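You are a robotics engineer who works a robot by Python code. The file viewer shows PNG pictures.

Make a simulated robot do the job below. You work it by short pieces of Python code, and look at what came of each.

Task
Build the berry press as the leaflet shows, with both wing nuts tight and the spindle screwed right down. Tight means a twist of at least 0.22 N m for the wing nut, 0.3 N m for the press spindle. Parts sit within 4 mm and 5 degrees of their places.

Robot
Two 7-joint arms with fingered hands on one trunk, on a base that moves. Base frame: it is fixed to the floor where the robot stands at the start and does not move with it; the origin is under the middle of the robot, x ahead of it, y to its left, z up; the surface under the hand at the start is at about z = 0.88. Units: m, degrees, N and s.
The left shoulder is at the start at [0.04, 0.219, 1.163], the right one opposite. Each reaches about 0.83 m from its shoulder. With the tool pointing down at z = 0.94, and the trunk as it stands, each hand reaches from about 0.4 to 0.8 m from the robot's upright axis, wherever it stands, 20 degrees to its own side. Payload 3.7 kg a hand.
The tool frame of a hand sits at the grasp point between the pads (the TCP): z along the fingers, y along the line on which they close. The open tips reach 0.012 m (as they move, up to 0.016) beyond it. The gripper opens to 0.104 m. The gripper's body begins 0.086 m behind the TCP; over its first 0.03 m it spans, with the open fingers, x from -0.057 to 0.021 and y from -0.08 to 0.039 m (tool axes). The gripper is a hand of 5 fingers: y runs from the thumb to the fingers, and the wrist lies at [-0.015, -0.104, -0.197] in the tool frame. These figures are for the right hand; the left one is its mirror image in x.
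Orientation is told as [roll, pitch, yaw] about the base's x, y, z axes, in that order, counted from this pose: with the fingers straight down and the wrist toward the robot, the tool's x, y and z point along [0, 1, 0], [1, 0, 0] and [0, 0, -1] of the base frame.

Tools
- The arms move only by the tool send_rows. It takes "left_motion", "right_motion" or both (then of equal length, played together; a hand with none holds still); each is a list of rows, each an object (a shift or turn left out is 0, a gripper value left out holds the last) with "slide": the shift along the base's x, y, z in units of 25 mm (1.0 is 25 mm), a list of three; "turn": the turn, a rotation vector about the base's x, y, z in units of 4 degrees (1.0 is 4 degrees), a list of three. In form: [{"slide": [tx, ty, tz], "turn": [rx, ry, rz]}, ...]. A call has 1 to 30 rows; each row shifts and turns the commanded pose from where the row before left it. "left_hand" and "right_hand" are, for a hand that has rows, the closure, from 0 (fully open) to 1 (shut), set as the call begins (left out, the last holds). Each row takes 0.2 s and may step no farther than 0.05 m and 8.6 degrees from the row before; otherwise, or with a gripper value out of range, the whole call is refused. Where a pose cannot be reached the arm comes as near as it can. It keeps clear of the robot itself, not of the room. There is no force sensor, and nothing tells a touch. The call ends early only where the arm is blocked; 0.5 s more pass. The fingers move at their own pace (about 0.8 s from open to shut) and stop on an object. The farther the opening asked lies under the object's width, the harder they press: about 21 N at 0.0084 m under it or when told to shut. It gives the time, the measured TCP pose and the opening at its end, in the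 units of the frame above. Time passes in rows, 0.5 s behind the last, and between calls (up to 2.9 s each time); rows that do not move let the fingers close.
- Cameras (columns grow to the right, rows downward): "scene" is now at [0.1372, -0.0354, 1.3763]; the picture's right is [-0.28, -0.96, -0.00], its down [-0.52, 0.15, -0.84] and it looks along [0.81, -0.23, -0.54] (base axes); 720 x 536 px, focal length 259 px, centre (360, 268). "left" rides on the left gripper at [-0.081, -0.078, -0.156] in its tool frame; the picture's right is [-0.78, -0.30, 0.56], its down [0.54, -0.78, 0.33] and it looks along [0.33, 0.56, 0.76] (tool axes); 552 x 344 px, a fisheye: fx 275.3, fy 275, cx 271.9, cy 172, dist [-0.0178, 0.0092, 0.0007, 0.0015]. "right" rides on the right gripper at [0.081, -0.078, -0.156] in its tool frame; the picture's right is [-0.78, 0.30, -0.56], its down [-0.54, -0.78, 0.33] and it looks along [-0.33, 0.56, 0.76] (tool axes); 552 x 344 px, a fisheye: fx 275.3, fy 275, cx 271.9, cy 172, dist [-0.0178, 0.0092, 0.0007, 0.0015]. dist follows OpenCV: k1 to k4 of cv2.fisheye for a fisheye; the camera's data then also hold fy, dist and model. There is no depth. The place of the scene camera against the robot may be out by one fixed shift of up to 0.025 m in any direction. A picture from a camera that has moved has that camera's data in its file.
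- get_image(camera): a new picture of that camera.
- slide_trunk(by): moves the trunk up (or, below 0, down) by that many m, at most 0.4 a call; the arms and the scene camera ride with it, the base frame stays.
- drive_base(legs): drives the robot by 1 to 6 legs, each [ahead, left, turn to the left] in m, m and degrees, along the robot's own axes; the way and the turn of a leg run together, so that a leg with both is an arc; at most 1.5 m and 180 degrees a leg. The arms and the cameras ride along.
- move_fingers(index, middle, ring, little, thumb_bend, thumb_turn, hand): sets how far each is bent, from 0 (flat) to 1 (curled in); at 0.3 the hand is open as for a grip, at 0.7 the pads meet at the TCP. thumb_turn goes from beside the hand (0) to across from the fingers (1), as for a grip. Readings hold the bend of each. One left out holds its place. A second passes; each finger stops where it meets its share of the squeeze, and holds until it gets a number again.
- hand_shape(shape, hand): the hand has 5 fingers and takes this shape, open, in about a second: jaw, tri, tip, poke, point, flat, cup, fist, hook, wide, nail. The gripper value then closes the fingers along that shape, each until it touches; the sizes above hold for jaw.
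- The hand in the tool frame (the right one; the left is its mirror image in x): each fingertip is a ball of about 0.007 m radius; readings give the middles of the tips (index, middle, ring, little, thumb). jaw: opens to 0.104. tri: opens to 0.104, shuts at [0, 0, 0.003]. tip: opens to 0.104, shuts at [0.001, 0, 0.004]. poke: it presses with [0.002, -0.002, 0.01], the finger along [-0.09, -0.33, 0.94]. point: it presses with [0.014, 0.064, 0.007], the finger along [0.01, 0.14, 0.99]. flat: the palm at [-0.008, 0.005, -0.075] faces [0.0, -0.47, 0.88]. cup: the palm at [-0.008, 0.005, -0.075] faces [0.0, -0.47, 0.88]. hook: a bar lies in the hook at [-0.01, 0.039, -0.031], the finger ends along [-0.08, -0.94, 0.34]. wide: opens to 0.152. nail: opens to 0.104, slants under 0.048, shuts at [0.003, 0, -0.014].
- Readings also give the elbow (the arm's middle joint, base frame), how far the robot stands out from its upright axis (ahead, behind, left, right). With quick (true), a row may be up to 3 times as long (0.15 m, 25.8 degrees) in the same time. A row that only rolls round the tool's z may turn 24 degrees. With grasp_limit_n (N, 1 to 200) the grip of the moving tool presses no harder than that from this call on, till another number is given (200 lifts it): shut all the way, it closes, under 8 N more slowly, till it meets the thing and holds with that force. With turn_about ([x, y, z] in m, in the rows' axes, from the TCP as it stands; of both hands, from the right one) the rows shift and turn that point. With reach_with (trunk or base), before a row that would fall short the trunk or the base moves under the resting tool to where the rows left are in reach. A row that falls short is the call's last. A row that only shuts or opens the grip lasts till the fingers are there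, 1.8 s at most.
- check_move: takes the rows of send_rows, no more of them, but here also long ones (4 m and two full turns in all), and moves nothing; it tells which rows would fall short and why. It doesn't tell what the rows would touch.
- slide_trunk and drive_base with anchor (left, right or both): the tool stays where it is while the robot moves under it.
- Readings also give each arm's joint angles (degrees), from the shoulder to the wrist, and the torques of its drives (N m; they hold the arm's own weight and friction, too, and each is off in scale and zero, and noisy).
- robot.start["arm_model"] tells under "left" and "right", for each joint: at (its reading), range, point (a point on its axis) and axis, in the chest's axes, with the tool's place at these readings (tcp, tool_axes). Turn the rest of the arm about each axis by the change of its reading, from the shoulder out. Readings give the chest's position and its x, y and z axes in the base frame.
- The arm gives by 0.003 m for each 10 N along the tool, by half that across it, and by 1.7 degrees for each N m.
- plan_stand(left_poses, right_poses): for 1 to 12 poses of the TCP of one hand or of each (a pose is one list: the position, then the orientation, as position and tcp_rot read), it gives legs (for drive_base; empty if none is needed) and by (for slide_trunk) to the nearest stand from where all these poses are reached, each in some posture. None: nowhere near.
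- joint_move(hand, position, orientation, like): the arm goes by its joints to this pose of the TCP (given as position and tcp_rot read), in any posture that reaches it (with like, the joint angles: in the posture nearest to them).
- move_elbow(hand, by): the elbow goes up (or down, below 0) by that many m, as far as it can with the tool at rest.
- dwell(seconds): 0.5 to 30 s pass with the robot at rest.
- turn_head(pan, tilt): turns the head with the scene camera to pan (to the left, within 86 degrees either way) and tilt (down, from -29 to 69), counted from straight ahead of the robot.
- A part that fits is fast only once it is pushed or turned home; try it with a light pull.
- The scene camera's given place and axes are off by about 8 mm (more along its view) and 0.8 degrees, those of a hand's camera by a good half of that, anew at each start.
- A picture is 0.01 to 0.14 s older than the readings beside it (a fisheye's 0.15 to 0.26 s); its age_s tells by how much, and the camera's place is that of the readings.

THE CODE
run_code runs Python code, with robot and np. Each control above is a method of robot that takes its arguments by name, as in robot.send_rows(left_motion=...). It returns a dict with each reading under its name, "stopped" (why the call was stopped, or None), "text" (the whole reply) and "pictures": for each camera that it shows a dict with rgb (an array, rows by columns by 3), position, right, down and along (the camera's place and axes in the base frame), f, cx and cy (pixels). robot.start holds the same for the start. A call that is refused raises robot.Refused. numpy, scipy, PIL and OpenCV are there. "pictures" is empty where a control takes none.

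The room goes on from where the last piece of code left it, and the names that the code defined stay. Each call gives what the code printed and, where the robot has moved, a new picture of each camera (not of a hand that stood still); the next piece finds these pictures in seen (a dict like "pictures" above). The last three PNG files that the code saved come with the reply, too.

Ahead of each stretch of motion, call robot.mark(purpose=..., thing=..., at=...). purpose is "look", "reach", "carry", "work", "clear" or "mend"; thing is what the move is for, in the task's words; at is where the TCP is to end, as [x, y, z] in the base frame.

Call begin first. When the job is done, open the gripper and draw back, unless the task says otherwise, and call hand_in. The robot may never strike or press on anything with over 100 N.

Request:
begin()

```text
The code runs in /workdir/runs/start0.
clock: 0.0
left_position: [0.5389, 0.034, 1.0912]
left_tcp_rot: [0.1, 0.2, 0.1]
left_opening: 0.1036
left_shape: jaw
left_bend: [0.3, 0.3, 0.3, 0.3, 0.3, 0.97]
left_fingertips: [[-0.0057, 0.058, 0.0032], [0.0111, 0.0593, 0.0037], [0.0279, 0.0593, 0.0003], [0.0428, 0.0567, -0.0183], [-0.0004, -0.0593, 0.002]]
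left_joint angles: [93.8, 20.4, -71.4, 94.1, 59.4, -97.0, 66.7]
left_joint torques: [16.16, 0.4, 7.57, -0.15, -0.44, 0.37, 0.05]
left_elbow: [0.3409, 0.3139, 1.1915]
right_position: [0.3381, -0.3786, 1.195]
right_tcp_rot: [0.1, 0.1, 0.0]
right_opening: 0.1037
right_shape: jaw
right_bend: [0.3, 0.3, 0.3, 0.3, 0.3, 0.97]
right_fingertips: [[0.0069, 0.0584, 0.0029], [-0.0107, 0.059, 0.004], [-0.0278, 0.0585, -0.0005], [-0.0428, 0.0574, -0.0188], [-0.0001, -0.0589, 0.0021]]
right_joint angles: [72.7, 76.3, -14.1, 118.7, 90.6, -114.8, 34.7]
right_joint torques: [6.33, 3.21, 3.9, -1.13, -0.42, 0.79, 0.02]
right_elbow: [0.1199, -0.5247, 1.1556]
trunk travel left (down, up): [-0.4, 0.071]
robot x, y, heading: [0.0015, -0.0022, 0.1]
stands out: [0.615, 0.344, 0.379, 0.601]
chest position: [0.0021, -0.0019, 1.1618]
chest axes: [[1.0, 0.0, -0.0018], [0.0, 1.0, 0.0016], [0.0018, -0.0016, 1.0]]
head pan, tilt: [-16.1, 32.3]
at 0 s; pictures: scene, right, left
```

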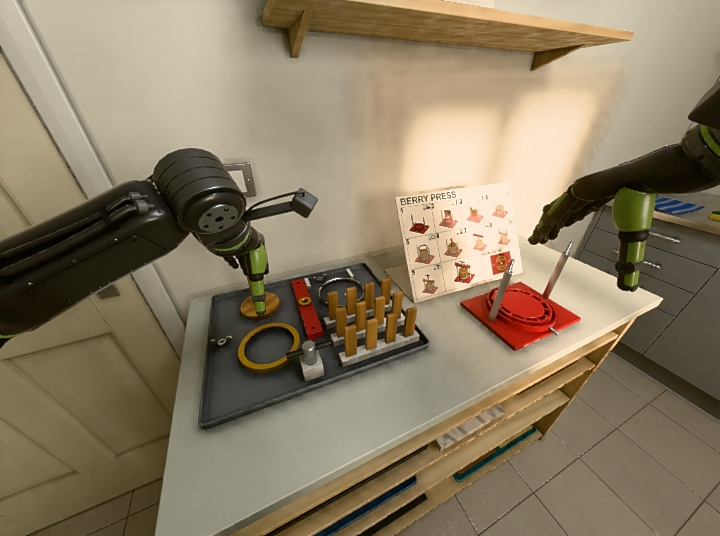

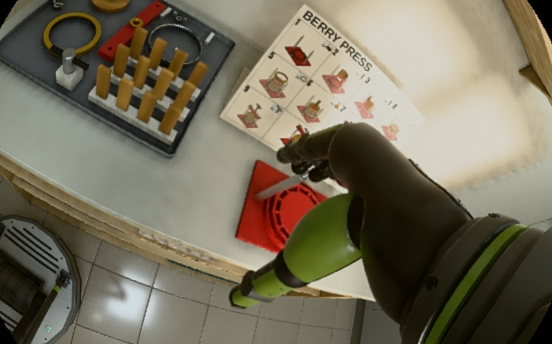

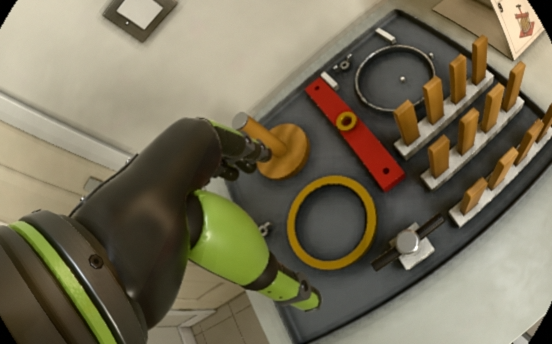

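```python
from PIL import Image
import cv2, json
print(robot.start.keys())
for k,v in robot.start['pictures'].items():
    print(k, {a:(b if a!='rgb' else b.shape) for a,b in v.items()})
print(robot.start['arm_model'])
def crop(p,box,s,name):
    im=Image.fromarray(p['rgb'] if isinstance(p,dict) else p).crop(box)
    im=im.resize((int(im.width*s),int(im.height*s)),Image.LANCZOS)
    im.save(name)
P=robot.start['pictures']
crop(P['scene'],(385,170,605,360),5,'a.png')
crop(P['right'],(210,0,440,180),5,'b.png')
crop(P['scene'],(190,240,440,440),5,'c.png')
```

```text
dict_keys(['stopped', 'text', 'clock', 'left_position', 'left_tcp_rot', 'left_opening', 'left_shape', 'left_bend', 'left_fingertips', 'left_joint angles', 'left_joint torques', 'left_elbow', 'right_position', 'right_tcp_rot', 'right_opening', 'right_shape', 'right_bend', 'right_fingertips', 'right_joint angles', 'right_joint torques', 'right_elbow', 'trunk travel left (down, up)', 'robot x, y, heading', 'stands out', 'chest position', 'chest axes', 'head pan, tilt', 'pictures', 'arm_model'])
scene {'position': array([ 0.1372, -0.0354,  1.3763]), 'right': array([-0.278 , -0.9606, -0.001 ]), 'down': array([-0.5153,  0.15  , -0.8438]), 'along': array([ 0.8107, -0.2341, -0.5367]), 'f': 259.3, 'cx': 360.0, 'cy': 268.0, 'age_s': 0.038, 'rgb': (536, 720, 3)}
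right {'position': array([ 0.261 , -0.2963,  1.3505]), 'right': array([ 0.2959, -0.7761,  0.5569]), 'down': array([-0.7766, -0.5349, -0.3328]), 'along': array([ 0.5561, -0.334 , -0.761 ]), 'f': 275.3, 'cx': 271.9, 'cy': 172.0, 'fy': 275.0, 'dist': array([-0.0178,  0.0092,  0.0007,  0.0015]), 'model': 'fisheye', 'age_s': 0.224, 'rgb': (344, 552, 3)}
left {'position': array([ 0.4618, -0.0462,  1.2466]), 'right': array([-0.2952, -0.7763, -0.557 ]), 'down': array([-0.7784,  0.5335, -0.331 ]), 'along': array([ 0.5541,  0.3359, -0.7617]), 'f': 275.3, 'cx': 271.9, 'cy': 172.0, 'fy': 275.0, 'dist': array([-0.0178,  0.0092,  0.0007,  0.0015]), 'model': 'fisheye', 'age_s': 0.226, 'rgb': (344, 552, 3)}
{'left': {'at': [93.84, 20.4, -71.42, 94.12, 59.39, -97.04, 66.74], 'range': [[-66.0, 170.0], [-23.0, 147.0], [-147.0, 147.0], [2.0, 144.0], [-164.0, 164.0], [-115.0, 115.0], [-172.0, 172.0]], 'point': [[0.0379, 0.1525, 0.0004], [0.0379, 0.221, 0.0003], [0.1269, 0.2542, 0.0064], [0.3407, 0.3138, 0.0274], [0.3822, 0.2342, 0.0607], [0.43, 0.0529, 0.1278], [0.4632, 0.0528, 0.0839]], 'axis': [[0.0, -1.0, 0.0016], [-0.0688, 0.0016, 0.9976], [-0.9351, -0.3487, -0.0639], [0.1761, -0.3002, -0.9375], [-0.2398, 0.9106, -0.3366], [-0.732, -0.3973, -0.5534], [-0.6035, 0.0012, 0.7974]], 'slides': [False, False, False, False, False, False, False], 'tcp': [0.5348, 0.0375, -0.0692], 'tool_axes': [[-0.0013, 1.0, -0.0026], [1.0, 0.0013, 0.0021], [0.0021, -0.0026, -1.0]]}, 'right': {'at': [72.7, 76.33, -14.15, 118.67, 90.61, -114.76, 34.65], 'range': [[-66.0, 170.0], [-23.0, 147.0], [-147.0, 147.0], [2.0, 144.0], [-164.0, 164.0], [-115.0, 115.0], [-172.0, 172.0]], 'point': [[0.0379, -0.1488, 0.0009], [0.0379, -0.2173, 0.001], [0.0594, -0.3098, -0.0055], [0.1198, -0.5243, -0.0035], [0.1608, -0.4923, 0.0769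], [0.2289, -0.3891, 0.233], [0.2621, -0.3892, 0.1891]], 'axis': [[0.0, -1.0, 0.0016], [-0.2957, -0.0015, -0.9553], [0.2257, -0.9718, -0.0683], [-0.8278, -0.2283, 0.5125], [0.3424, 0.5181, 0.7838], [0.4533, -0.8218, 0.3452], [0.6039, -0.0018, -0.7971]], 'slides': [False, False, False, False, False, False, False], 'tcp': [0.3339, -0.3746, 0.0359], 'tool_axes': [[-0.0001, 1.0, -0.0023], [1.0, 0.0001, 0.0026], [0.0026, -0.0023, -1.0]]}}
at 0 s; pictures: a.png, b.png, c.png
```

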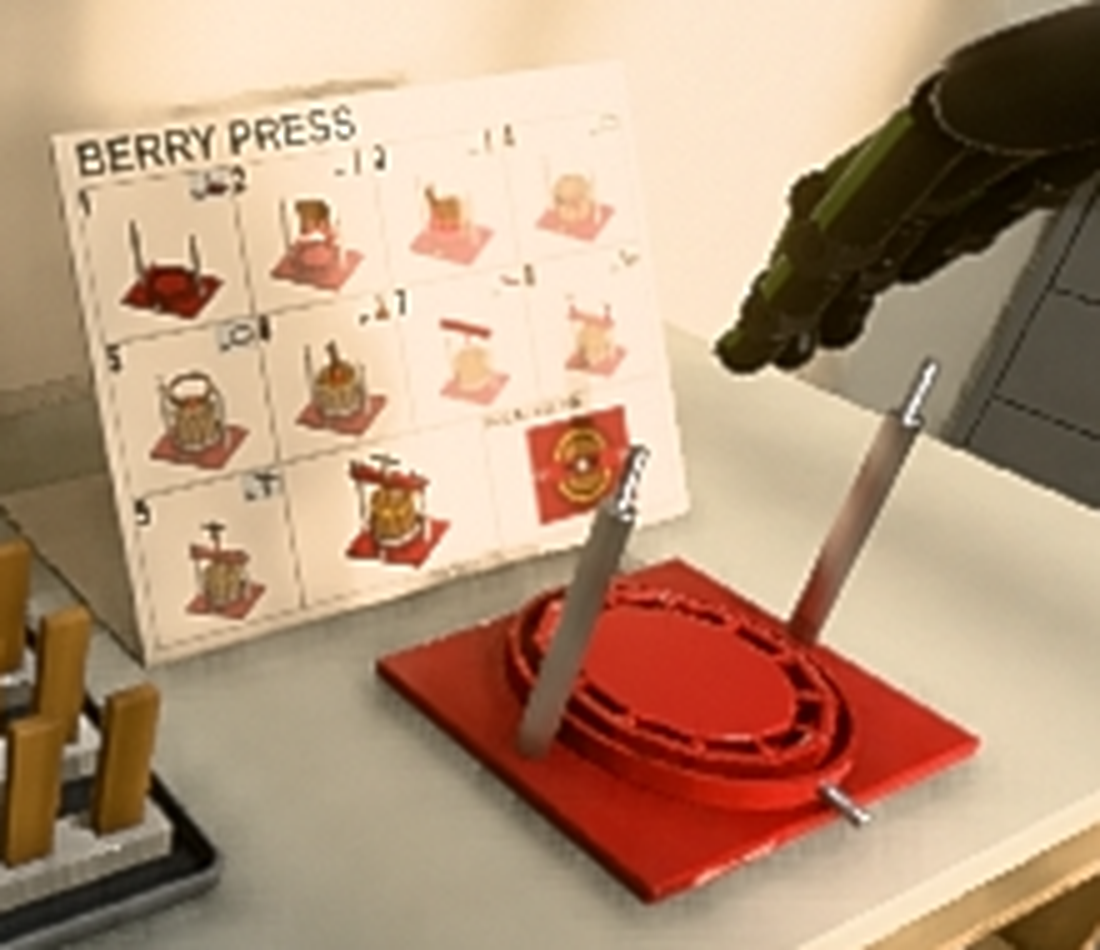

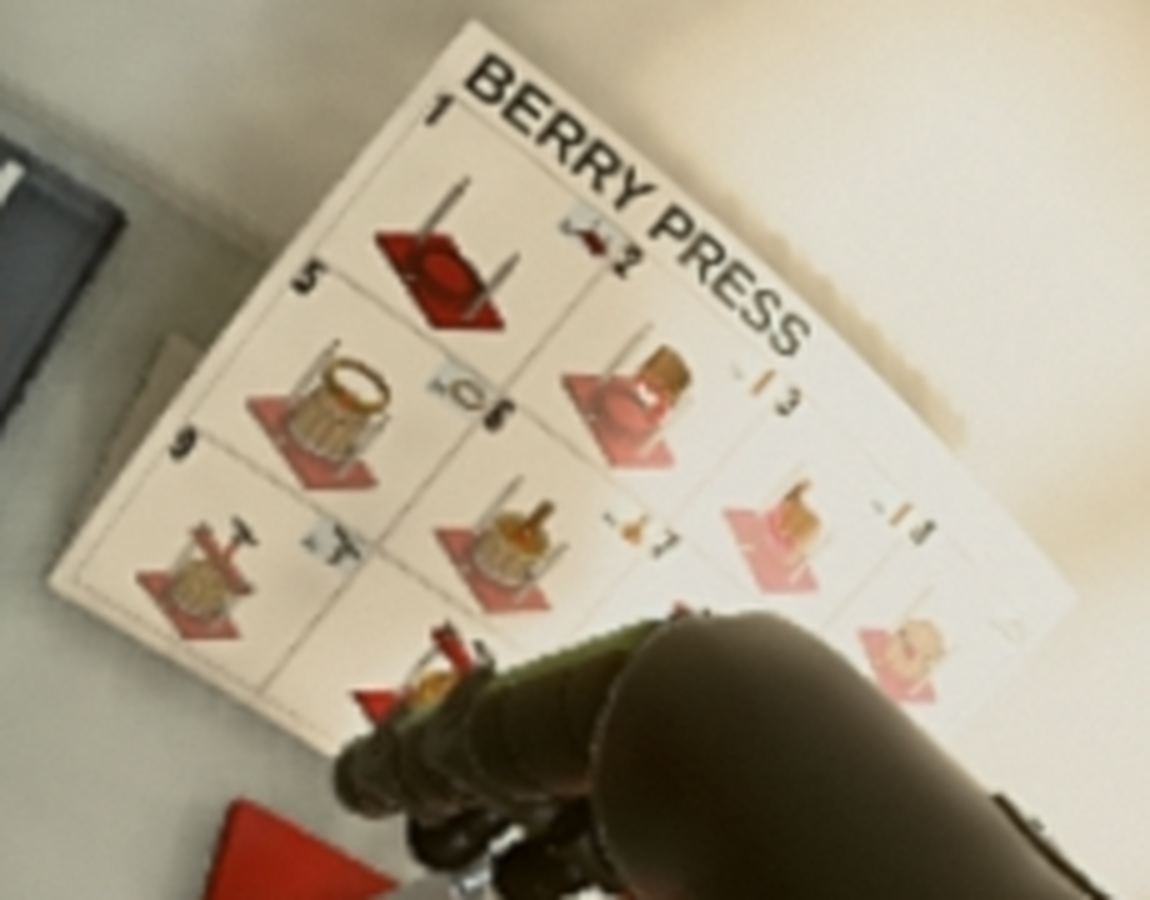

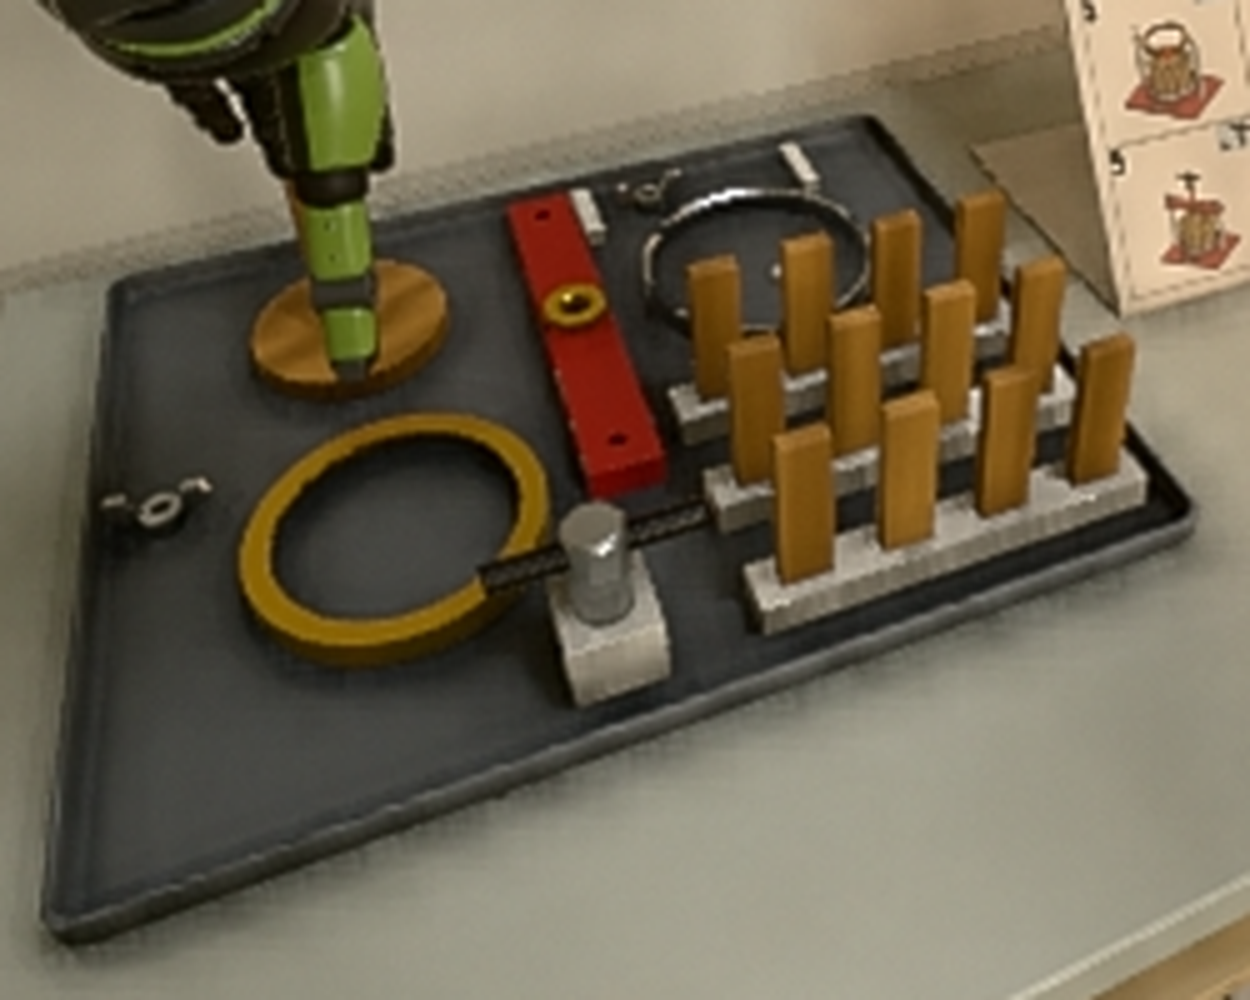

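```python
crop(P['left'],(220,0,552,344),3.5,'a.png')
crop(P['right'],(0,0,250,180),4.5,'b.png')
imgs=[robot.get_image(camera='scene') for i in range(6)]
print(imgs[0].keys()); print(imgs[0]['text'])
A=[i['pictures']['scene']['rgb'].astype(float) for i in imgs]
print(np.abs(A[0]-A[1]).mean(), np.abs(A[0]-P['scene']['rgb']).mean())
m=np.mean(A,0).astype(np.uint8)
src=np.float32([[395.5,196.5],[509.5,182],[523,272.5],[414.5,303]])
H=cv2.getPerspectiveTransform(src,np.float32([[0,0],[1200,0],[1200,900],[0,900]]))
Image.fromarray(cv2.warpPerspective(m,H,(1200,900),flags=cv2.INTER_CUBIC)).save('c.png')
```

```text
dict_keys(['stopped', 'text', 'taken', 'pictures'])
taken
0.8115153399668324 0.8093007186290768
at 0 s; pictures: a.png, b.png, c.png
```

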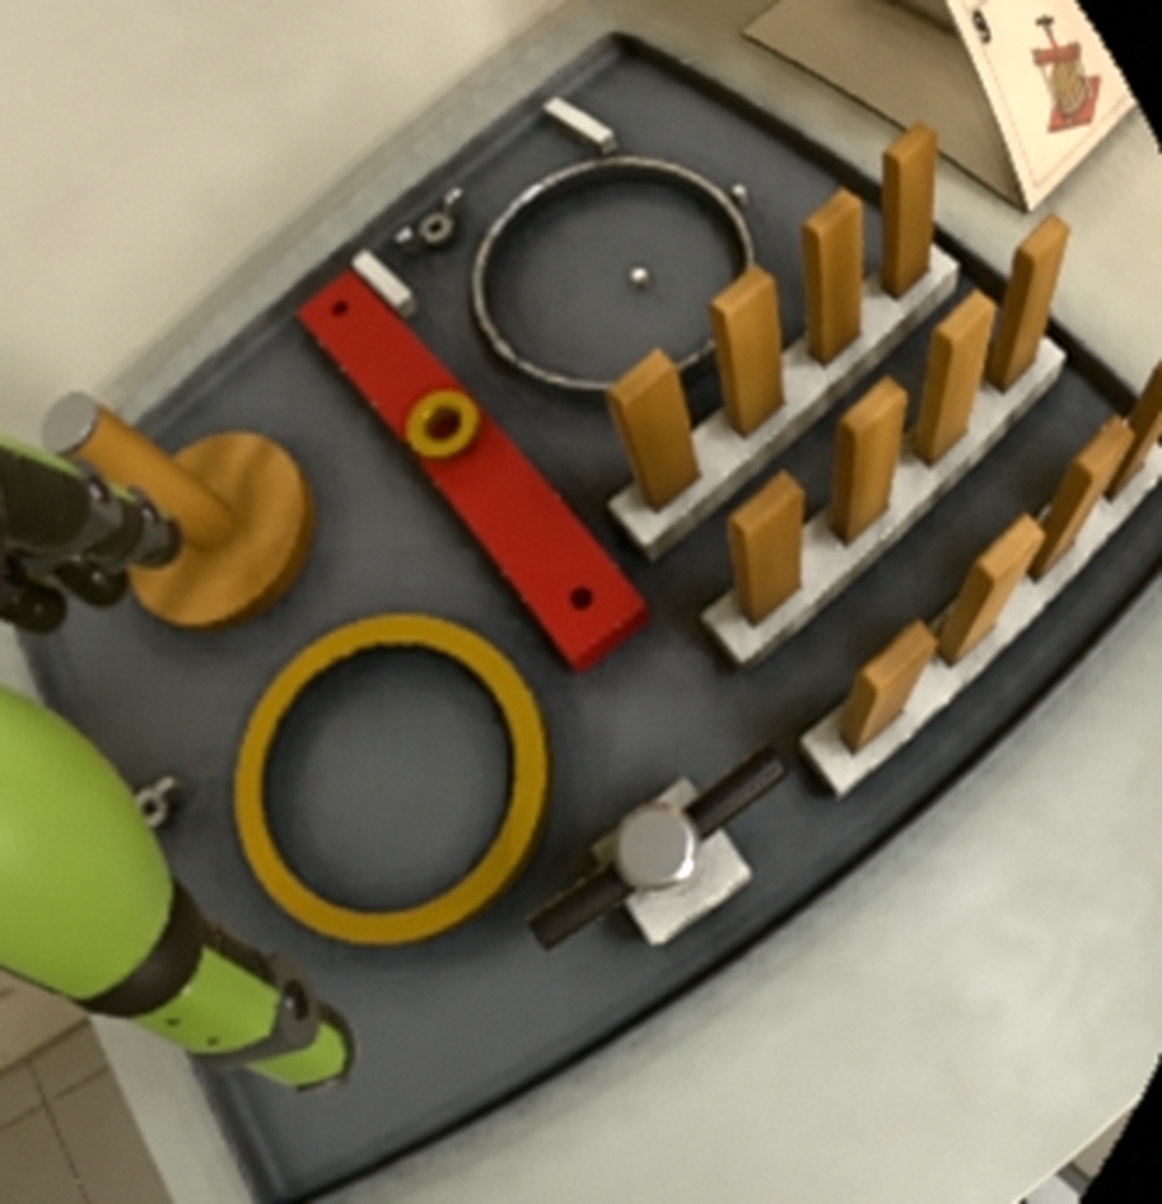

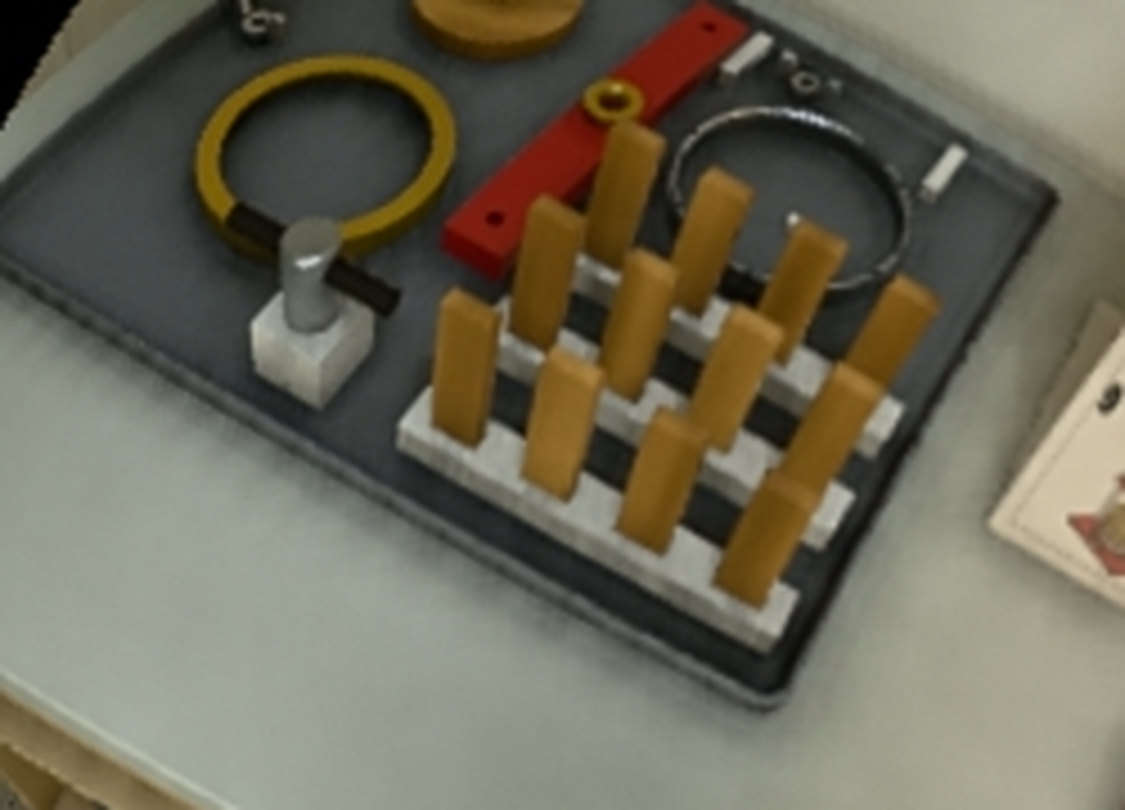

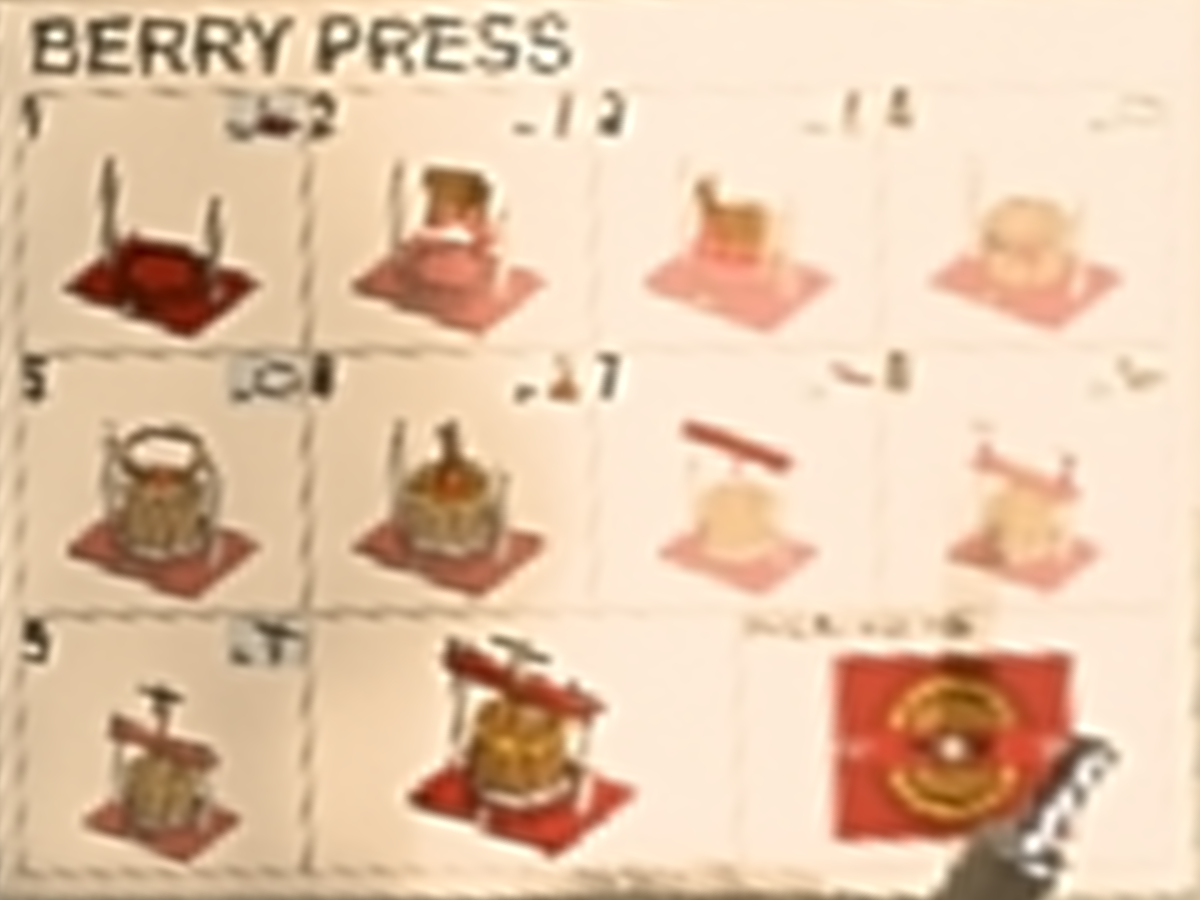

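```python
from scipy.spatial.transform import Rotation as Rot
from scipy.optimize import least_squares
np.set_printoptions(precision=4,suppress=True,linewidth=160)
def camR(p):
    M=np.array([p['right'],p['down'],p['along']]).T
    U,_,Vt=np.linalg.svd(M); return U@Vt
def proj_c(p,Xc):
    Xc=np.atleast_2d(Xc)
    if p.get('model')=='fisheye':
        r=np.hypot(Xc[:,0],Xc[:,1]); th=np.arctan2(r,Xc[:,2]); k=p['dist']
        td=th*(1+k[0]*th**2+k[1]*th**4+k[2]*th**6+k[3]*th**8)
        s=td/np.maximum(r,1e-12)
        return np.c_[p['cx']+p['f']*s*Xc[:,0],p['cy']+p['fy']*s*Xc[:,1]]
    return np.c_[p['cx']+p['f']*Xc[:,0]/Xc[:,2],p['cy']+p['f']*Xc[:,1]/Xc[:,2]]
def proj(p,X):
    X=np.atleast_2d(np.array(X,float)); return proj_c(p,(X-p['position'])@camR(p))
def ray_c(p,uv):
    u,v=uv
    if p.get('model')=='fisheye':
        x=(u-p['cx'])/p['f']; y=(v-p['cy'])/p['fy']; td=np.hypot(x,y); th=td; k=p['dist']
        for i in range(20): th=td/(1+k[0]*th**2+k[1]*th**4+k[2]*th**6+k[3]*th**8)
        s=np.sin(th)/max(td,1e-12); return np.array([x*s,y*s,np.cos(th)])
    d=np.array([(u-p['cx'])/p['f'],(v-p['cy'])/p['f'],1]); return d/np.linalg.norm(d)
def ray(p,uv): return camR(p)@ray_c(p,uv)
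def onz(p,uv,z):
    d=ray(p,uv); return p['position']+d*(z-p['position'][2])/d[2]
def tri(obs):
    A=np.zeros((3,3));b=np.zeros(3)
    for p,uv in obs:
        d=ray(p,uv);M=np.eye(3)-np.outer(d,d);A+=M;b+=M@p['position']
    X=np.linalg.solve(A,b)
    return X,[np.round(proj(p,X)[0]-uv,1) for p,uv in obs]
S,L,R=P['scene'],P['left'],P['right']
def c2(box0,s,x,y): return np.array([box0[0]+x/s-0.5,box0[1]+y/s-0.5])
fs=lambda x,y:c2((190,240),5,x,y); fl=lambda x,y:c2((220,0),3.5,x,y); fr=lambda x,y:c2((0,0),4.5,x,y)
pts={'beamh_near':[(S,fs(618,439)),(L,fl(581,598)),(R,fr(495,218))],
'beamh_far':[(S,fs(542,216)),(L,fl(339,308)),(R,fr(709,27))],
'beam_c':[(S,fs(575,302)),(L,fl(440,423)),(R,fr(613,100))],
'nut_far':[(S,fs(648,192)),(L,fl(436,227)),(R,fr(805,82))],
'nut_near':[(S,fs(158,508)),(L,fl(152,803)),(R,fr(256,22))],
'spin_top':[(S,fs(593,526)),(L,fl(655,846)),(R,fr(309,238))],
'ball':[(S,fs(777,270)),(L,fl(638,275)),(R,fr(793,219))],
'st_n0':[(S,fs(802,436)),(L,fl(897,650)),(R,fr(470,301))],
'st_n1':[(S,fs(909,400)),(L,fl(1008,540)),(R,fr(574,360))],
'st_n2':[(S,fs(1011,373)),(L,fl(1102,445)),(R,fr(680,424))],
'st_n3':[(S,fs(1109,341)),(R,fr(792,487))],
'st_m0':[(S,fs(754,342)),(L,fl(765,497)),(R,fr(556,209))],
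'st_m3':[(S,fs(1040,263)),(L,fl(1046,234)),(R,fr(857,380))],
'st_f0':[(S,fs(713,262)),(L,fl(643,372)),(R,fr(637,135))],
'st_f3':[(S,fs(981,197)),(L,fl(910,140)),(R,fr(914,292))],
}
for k,o in pts.items(): print(k,*tri(o))
fb=lambda x,y:c2((385,170),5,x,y)
for k,uv in {'c_farleft':(378,664),'c_near':(650,890),'c_right':(978,738),'c_far':(676,560),'rodL':(535,748),'rodR':(803,635),'ctr':(680,668)}.items():
    print(k,onz(S,fb(*uv),0.89))
for uv in [(191,298),(155,535),(662,298),(240,535),(415,303),(523,272)]: print(uv,onz(S,uv,0.88))
```

```text
beamh_near [ 0.6089 -0.0517  0.9094] [array([0.1, 1.1]), array([ 0.6, -2.9]), array([-0.9, -0.7])]
beamh_far [ 0.8091 -0.0325  0.9075] [array([0.5, 1.5]), array([-0.7, -2.5]), array([-0.6, -0.7])]
beam_c [ 0.7075 -0.0424  0.9177] [array([0.2, 1.7]), array([ 0.2, -3.1]), array([-0.7, -1.1])]
nut_far [ 0.821  -0.0985  0.9033] [array([0.2, 1.9]), array([-0.4, -2.9]), array([-0.4, -1. ])]
nut_near [0.6376 0.1605 0.8964] [array([1.6, 1. ]), array([-1.9, -1.1]), array([-0.7, -0.3])]
spin_top [ 0.5045 -0.0338  0.9694] [array([-0. ,  0.9]), array([ 1.1, -2.4]), array([-0.7, -0.8])]
ball [ 0.7257 -0.158   0.9003] [array([-0.4,  1.8]), array([ 0.6, -3.3]), array([-0.4, -0.9])]
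st_n0 [ 0.5088 -0.1188  0.9903] [array([-1.1,  1.1]), array([ 2.4, -2.6]), array([-0. , -0.5])]
st_n1 [ 0.5144 -0.1658  0.9903] [array([-1.4,  1.8]), array([ 2.8, -3.4]), array([ 0.3, -0.9])]
st_n2 [ 0.5186 -0.2127  0.9887] [array([-1.7,  2.1]), array([ 3., -4.]), array([ 0.4, -0.7])]
st_n3 [ 0.5144 -0.2605  1.0025] [array([0.5, 0.8]), array([ 0.4, -1.2])]
st_m0 [ 0.5661 -0.1126  0.992 ] [array([-0.6,  1.7]), array([ 1.8, -2.8]), array([ 0.1, -1.3])]
st_m3 [ 0.5808 -0.2533  0.9915] [array([-1.2,  2.6]), array([ 2. , -4.4]), array([ 0.5, -1.1])]
st_f0 [ 0.6242 -0.1071  0.992 ] [array([0.1, 2.4]), array([ 0.7, -3.5]), array([-0.1, -1.9])]
st_f3 [ 0.64   -0.2466  0.9905] [array([-0.9,  2.7]), array([ 1.3, -4.2]), array([ 0.5, -1.3])]
c_farleft [ 0.6134 -0.474   0.89  ]
c_near [ 0.4348 -0.5     0.89  ]
c_right [ 0.4699 -0.7475  0.89  ]
c_far [ 0.6498 -0.7197  0.89  ]
rodL [ 0.5299 -0.5135  0.89  ]
rodR [ 0.566  -0.7325  0.89  ]
ctr [ 0.5618 -0.6388  0.89  ]
(191, 298) [0.8674 0.2852 0.88  ]
(155, 535) [0.3138 0.2048 0.88  ]
(662, 298) [ 0.4709 -1.0784  0.88  ]
(240, 535) [0.2816 0.0935 0.88  ]
(415, 303) [ 0.6574 -0.3539  0.88  ]
(523, 272) [ 0.7035 -0.789   0.88  ]
at 0 s; pictures: none, as the robot has not moved
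```

```python
AM=robot.start['arm_model']
R0=np.array([[0,1,0],[1,0,0],[0,0,-1.]]).T
def rpy2R(rpy): return Rot.from_euler('xyz',rpy,degrees=True).as_matrix()@R0
def R2rpy(Rm): return Rot.from_matrix(Rm@R0.T).as_euler('xyz',degrees=True)
def rodr(a,t):
    K=np.array([[0,-a[2],a[1]],[a[2],0,-a[0]],[-a[1],a[0],0]]); return np.eye(3)+np.sin(t)*K+(1-np.cos(t))*K@K
ARM={}
for h in AM:
    m=AM[h]; ax=np.array(m['axis']); ax/=np.linalg.norm(ax,axis=1)[:,None]
    U,_,Vt=np.linalg.svd(np.array(m['tool_axes']).T)
    ARM[h]=dict(at=np.array(m['at']),ax=ax,pt=np.array(m['point']),tcp=np.array(m['tcp']),R=U@Vt,rng=np.array(m['range']))
def fk(h,q,jac=False):
    m=ARM[h]; Rm=np.eye(3); t=np.zeros(3); axs=[];ps=[]
    for i in range(7):
        axs.append(Rm@m['ax'][i]); ps.append(Rm@m['pt'][i]+t)
        Ri=rodr(m['ax'][i],np.radians(q[i]-m['at'][i])); ti=m['pt'][i]-Ri@m['pt'][i]
        t=Rm@ti+t; Rm=Rm@Ri
    p=Rm@m['tcp']+t; RR=Rm@m['R']
    if jac:
        J=np.array([np.r_[np.cross(a,p-o),a] for a,o in zip(axs,ps)]).T
        return p,RR,J,np.array(ps)
    return p,RR
def ik(h,p,Rm,q0,it=60,margin=3):
    q=np.array(q0,float); rng=ARM[h]['rng']; mid=rng.mean(1); half=(rng[:,1]-rng[:,0])/2
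    for i in range(it):
        pp,RR,J,ps=fk(h,q,True)
        e=np.r_[p-pp,0.2*Rot.from_matrix(Rm@RR.T).as_rotvec()]; J=J*np.array([1,1,1,.2,.2,.2])[:,None]
        Ji=J.T@np.linalg.inv(J@J.T+1e-4*np.eye(6))
        g=-((q-mid)/half)**5*0.15
        dq=Ji@e+(np.eye(7)-Ji@J)@g*(i<it-10)
        dq*=min(1,0.3/np.abs(dq).max())
        q=np.clip(q+np.degrees(dq),rng[:,0]+margin,rng[:,1]-margin)
    pp,RR=fk(h,q)
    return q,np.linalg.norm(p-pp)+0.2*Rot.from_matrix(Rm@RR.T).magnitude()
def tochest(st,p,Rm):
    x,y,hd,z=st; Z=rodr(np.array([0,0,1.]),np.radians(hd)); return Z.T@(np.array(p)-[x,y,z]),Z.T@Rm
def yawrange(h,st,p,q0,pitch=0):
    out=[]
    base=30 if h=='right' else -30
    for sg in (1,-1):
        q=np.array(q0); last=None
        for yw in range(base,base+sg*220,sg*15):
            pc,Rc=tochest(st,p,rpy2R([0,pitch,yw])); q,e=ik(h,pc,Rc,q,it=40)
            if e>0.002: break
            last=yw
        out.append(last)
    return out[::-1]
print(tri([(S,fb(638,450)),(R,np.array([308,175.]))]))
print(onz(R,(80,295),0.2),onz(R,(80,295),0.3))
for uv in [(0,148),(150,232),(220,265),(370,300)]: print(onz(R,uv,0.88))
qr=robot.start['right_joint angles'];ql=robot.start['left_joint angles']
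for st in [(0.05,-0.3,7,1.16),(0.05,-0.3,7,1.23),(0.06,-0.42,7,1.23),(0.07,-0.55,7,1.23)]:
    print(st)
    for nm,p in {'press':(0.55,-0.62,1.0),'pressHi':(0.55,-0.62,1.12),'st_f0':(0.62,-0.11,0.98),'st_n0':(0.51,-0.12,0.98),'hoop':(0.76,-0.16,0.9),'ring':(0.6,0.04,0.9),'nutfar':(0.82,-0.1,0.9),'nutnear':(0.64,0.16,0.9)}.items():
        print('  ',nm,'R',yawrange('right',st,p,qr),'L',yawrange('left',st,p,ql))
```

```text
(array([ 0.4703, -0.4471,  1.1136]), [array([2.8, 2.5]), array([ 1. , -5.4])])
[ 0.1198 -0.2434  0.2   ] [ 0.1321 -0.248   0.3   ]
[ 0.3223 -0.0163  0.88  ]
[ 0.3572 -0.3325  0.88  ]
[ 0.3654 -0.4723  0.88  ]
[ 0.4358 -0.9135  0.88  ]
(0.05, -0.3, 7, 1.16)
   press R [-135, 135] L [None, None]
   pressHi R [-90, 105] L [None, None]
   st_f0 R [-15, 90] L [-105, 105]
   st_n0 R [-30, 150] L [-150, 120]
   hoop R [None, None] L [None, None]
   ring R [None, None] L [-90, 135]
   nutfar R [None, None] L [None, None]
   nutnear R [None, None] L [-45, 105]
(0.05, -0.3, 7, 1.23)
   press R [-120, 150] L [None, None]
   pressHi R [-120, 120] L [None, None]
   st_f0 R [-15, 90] L [-105, 105]
   st_n0 R [-30, 135] L [-180, 105]
   hoop R [None, None] L [None, None]
   ring R [None, None] L [-90, 120]
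   nutfar R [None, None] L [None, None]
   nutnear R [None, None] L [-30, 90]
(0.06, -0.42, 7, 1.23)
   press R [-105, 210] L [-75, -30]
   pressHi R [-120, 135] L [-75, -30]
   st_f0 R [None, None] L [-90, 120]
   st_n0 R [30, 90] L [-195, 120]
   hoop R [None, None] L [None, None]
   ring R [None, None] L [-60, 120]
   nutfar R [None, None] L [None, None]
   nutnear R [None, None] L [None, None]
(0.07, -0.55, 7, 1.23)
   press R [-90, 225] L [-135, 45]
   pressHi R [-105, 165] L [-135, 45]
   st_f0 R [None, None] L [-60, 120]
   st_n0 R [None, None] L [-135, 150]
   hoop R [None, None] L [None, None]
   ring R [None, None] L [None, None]
   nutfar R [None, None] L [None, None]
   nutnear R [None, None] L [None, None]
at 0 s; pictures: none, as the robot has not moved
```

```python
def virt(p,target,fov_px_f,size=(900,700),up=(0,0,1),name=None,rgb=None):
    # virtual pinhole view from the camera's own place, aimed at a point
    z=np.array(target,float)-p['position']; z/=np.linalg.norm(z)
    x=np.cross(z,up); x/=np.linalg.norm(x); y=np.cross(z,x)
    W,Hh=size; u,v=np.meshgrid(np.arange(W)-W/2,np.arange(Hh)-Hh/2)
    D=u.reshape(-1,1)*x+v.reshape(-1,1)*y+fov_px_f*z
    uv=proj_c(p,D@camR(p)).astype(np.float32)
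    im=cv2.remap(p['rgb'] if rgb is None else rgb,uv[:,0].reshape(Hh,W),uv[:,1].reshape(Hh,W),cv2.INTER_CUBIC)
    if name: Image.fromarray(im).save(name)
    return dict(position=p['position'],right=x,down=y,along=z,f=fov_px_f,cx=W/2,cy=Hh/2,rgb=im)
def ortho(p,c,z,w,h,res,name=None):
    # top view on plane z: x up, y left
    W=int(w/res);Hh=int(h/res); u,v=np.meshgrid(np.arange(W)-W/2,np.arange(Hh)-Hh/2)
    X=np.c_[c[0]-v.ravel()*res,c[1]-u.ravel()*res,np.full(W*Hh,z)]
    uv=proj(p,X).astype(np.float32)
    im=cv2.remap(p['rgb'],uv[:,0].reshape(Hh,W),uv[:,1].reshape(Hh,W),cv2.INTER_CUBIC)
    if name: Image.fromarray(im).save(name)
    return im
crop(R,(0,150,280,344),4,'a.png')
for z in (0.2,0.3):
  for uv in [(5,215),(25,220),(45,232),(70,258),(80,290),(76,320),(58,342)]: print(z,uv,onz(R,uv,z))
ortho(S,(0.55,-0.62),0.9,0.36,0.36,0.0004,'b.png')
ortho(R,(0.55,-0.62),0.9,0.36,0.36,0.0004,'c.png')
```

```text
0.2 (5, 215) [0.2093 0.1843 0.2   ]
0.2 (25, 220) [0.2459 0.096  0.2   ]
0.2 (45, 232) [ 0.2565 -0.004   0.2   ]
0.2 (70, 258) [ 0.2276 -0.1446  0.2   ]
0.2 (80, 290) [ 0.1377 -0.2353  0.2   ]
0.2 (76, 320) [ 0.0198 -0.2681  0.2   ]
0.2 (58, 342) [-0.1022 -0.2359  0.2   ]
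0.3 (5, 215) [0.2138 0.1425 0.3   ]
0.3 (25, 220) [0.2472 0.0619 0.3   ]
0.3 (45, 232) [ 0.2569 -0.0294  0.3   ]
0.3 (70, 258) [ 0.2305 -0.1577  0.3   ]
0.3 (80, 290) [ 0.1484 -0.2406  0.3   ]
0.3 (76, 320) [ 0.0408 -0.2706  0.3   ]
0.3 (58, 342) [-0.0706 -0.2411  0.3   ]
at 0 s; pictures: a.png, b.png, c.png
```

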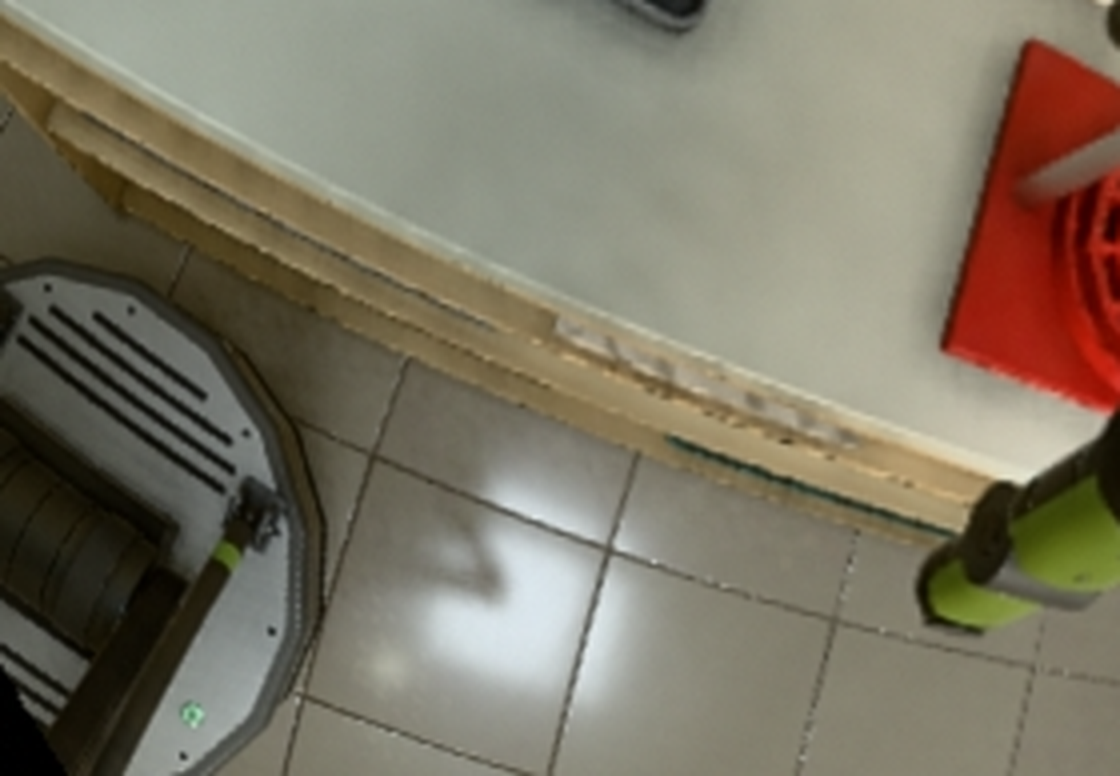

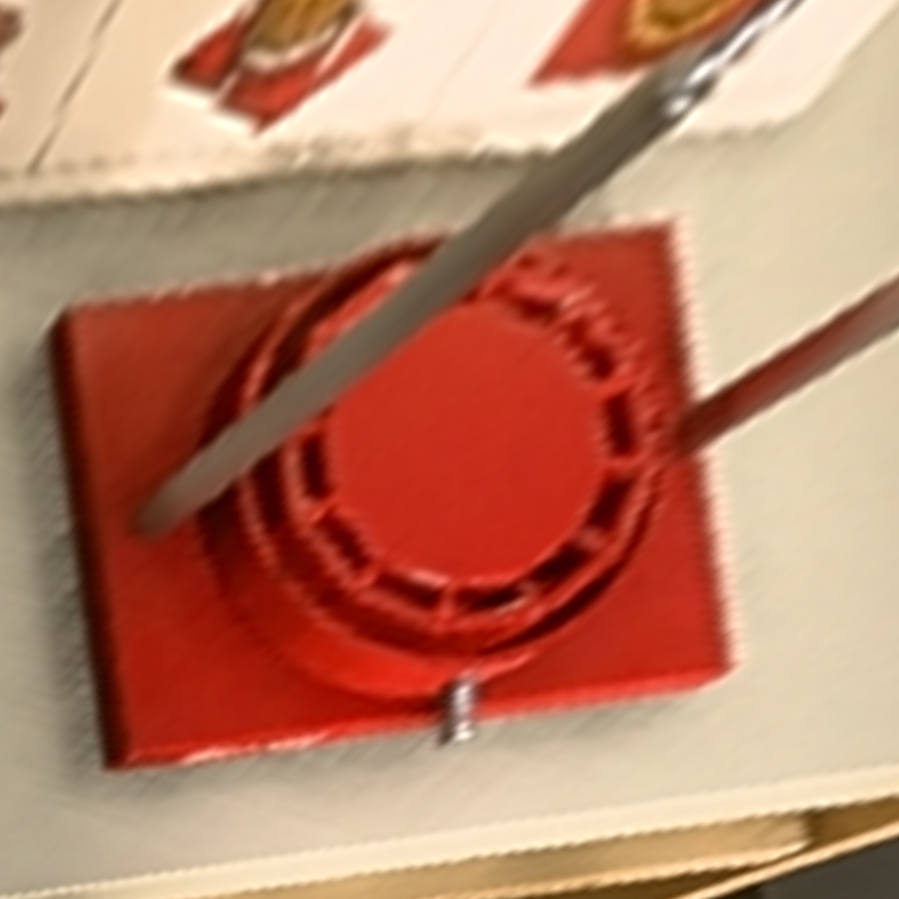

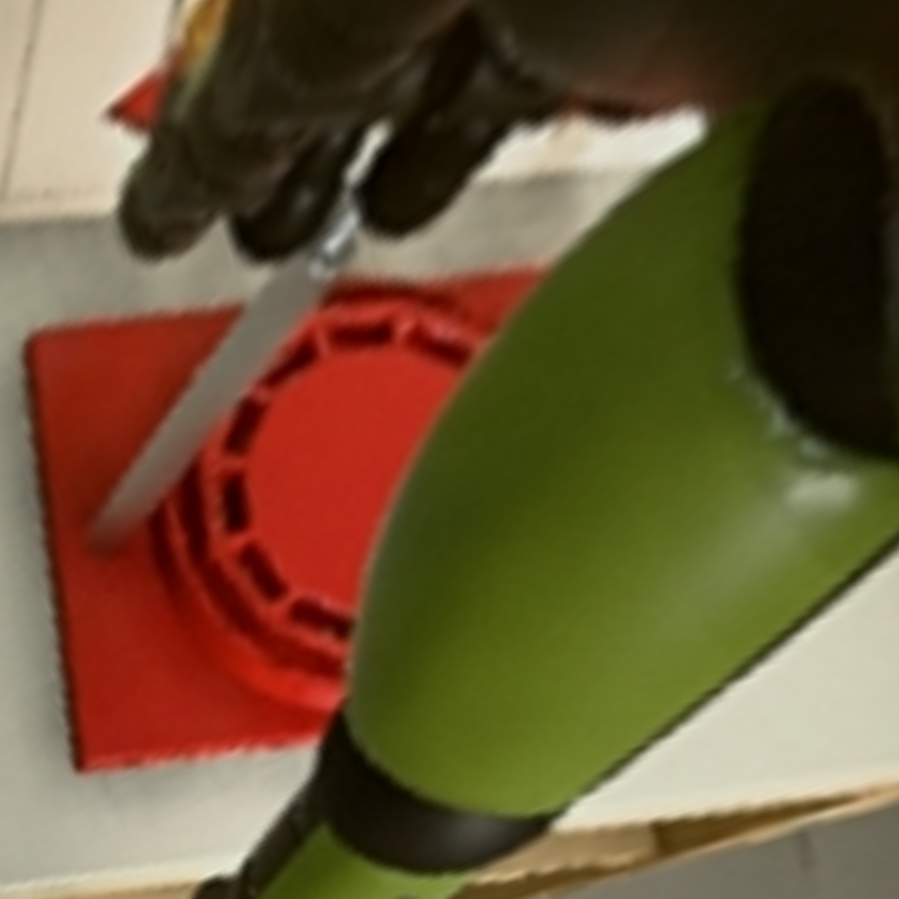

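```python
import time, pickle
LOG=[]   # every picture with the readings beside it
def keep(r,tag,cams=('scene','left','right')):
    d={k:v for k,v in r.items() if k!='pictures'}; d['tag']=tag; d['pics']={}
    for c in cams:
        d['pics'][c]=robot.get_image(camera=c)['pictures'][c]
    LOG.append(d); return d
d0={k:v for k,v in robot.start.items() if k!='pictures'}; d0['tag']='start'; d0['pics']=dict(P); LOG.append(d0)
robot.mark(purpose='reach',thing='staves and press base',at=[0.43,-0.635,1.195])
r=robot.drive_base(legs=[[0.048,-0.30,7]])
print(r['text'])
d=keep(r,'stand1')
```

```text
clock: 2.9
left_position: [0.5957, -0.1949, 1.0913]
left_tcp_rot: [0.1, 0.1, 7.0]
left_opening: 0.1036
left_shape: jaw
left_bend: [0.3, 0.3, 0.3, 0.3, 0.3, 0.97]
left_fingertips: [[-0.0057, 0.058, 0.0032], [0.0111, 0.0593, 0.0037], [0.0279, 0.0593, 0.0003], [0.0428, 0.0567, -0.0183], [-0.0004, -0.0593, 0.002]]
left_joint angles: [93.9, 20.4, -71.4, 94.1, 59.4, -97.1, 66.7]
left_joint torques: [14.84, 0.27, 7.27, -0.12, -0.52, 0.42, -0.01]
left_elbow: [0.3661, 0.0561, 1.1878]
right_position: [0.446, -0.6289, 1.1962]
right_tcp_rot: [0.2, 0.1, 6.9]
right_opening: 0.1035
right_shape: jaw
right_bend: [0.3, 0.3, 0.3, 0.3, 0.3, 0.97]
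right_fingertips: [[0.0069, 0.0584, 0.0029], [-0.0107, 0.059, 0.004], [-0.0278, 0.0585, -0.0005], [-0.0428, 0.0574, -0.0188], [-0.0001, -0.0589, 0.0021]]
right_joint angles: [72.8, 76.2, -14.2, 118.6, 90.7, -114.9, 34.8]
right_joint torques: [6.7, 2.69, 3.61, -0.86, -0.52, 0.66, 0.07]
right_elbow: [0.2504, -0.8, 1.157]
trunk travel left (down, up): [-0.4, 0.071]
robot x, y, heading: [0.0623, -0.2939, 6.9]
stands out: [0.615, 0.344, 0.379, 0.602]
chest position: [0.0682, -0.2956, 1.1625]
chest axes: [[0.9927, 0.1205, -0.0017], [-0.1205, 0.9927, 0.002], [0.002, -0.0017, 1.0]]
head pan, tilt: [-16.1, 32.3]
at 3 s; pictures: scene, right, left
```

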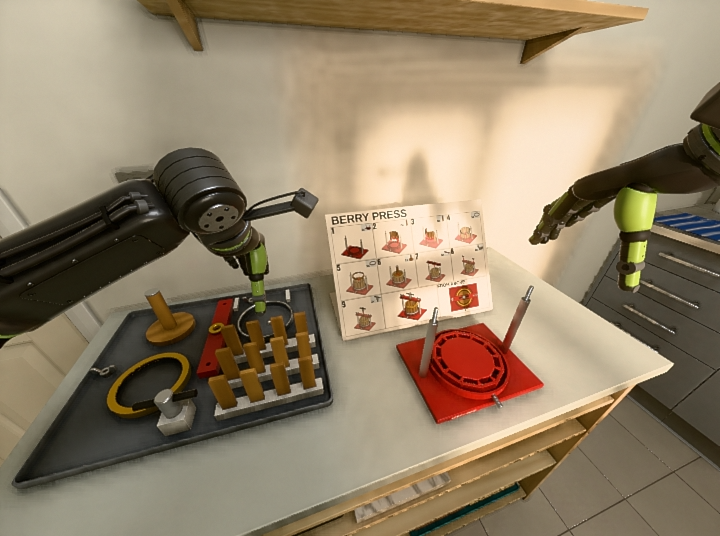

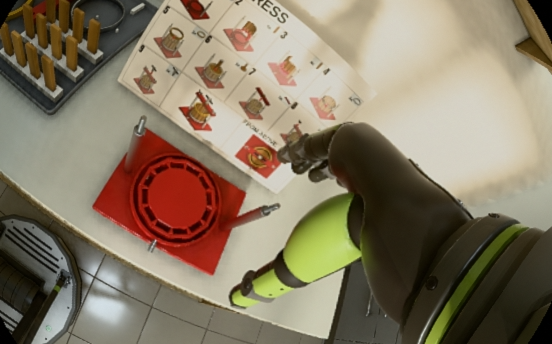

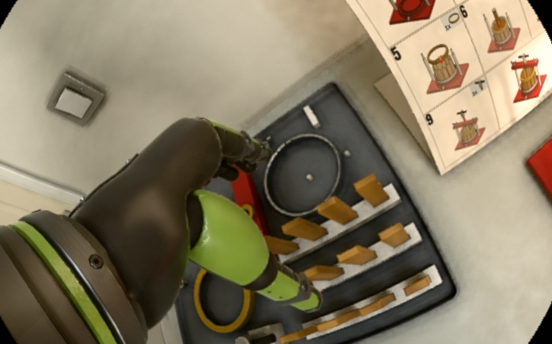

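```python
def avgpic(c,n=6):
    ps=[robot.get_image(camera=c)['pictures'][c] for i in range(n)]
    p=dict(ps[-1]); p['rgb']=np.clip(np.mean([q['rgb'].astype(float) for q in ps],0)+0.5,0,255).astype(np.uint8); return p
def keep(r,tag,cams=('scene','left','right'),n=4):
    d={k:v for k,v in r.items() if k!='pictures'}; d['tag']=tag; d['pics']={c:avgpic(c,n) for c in cams}
    LOG.append(d); return d
LOG.pop(); d=keep(r,'stand1',n=8)
S1,L1,R1=[d['pics'][c] for c in ('scene','left','right')]
crop(S1,(320,195,500,345),6,'a.png')
virt(R1,(0.72,-0.57,1.0),1300,(1200,900),name='b.png')
virt(L1,(0.72,-0.47,1.02),1000,(1000,900),name='c.png')
```

```text
at 3 s; pictures: a.png, b.png, c.png
```

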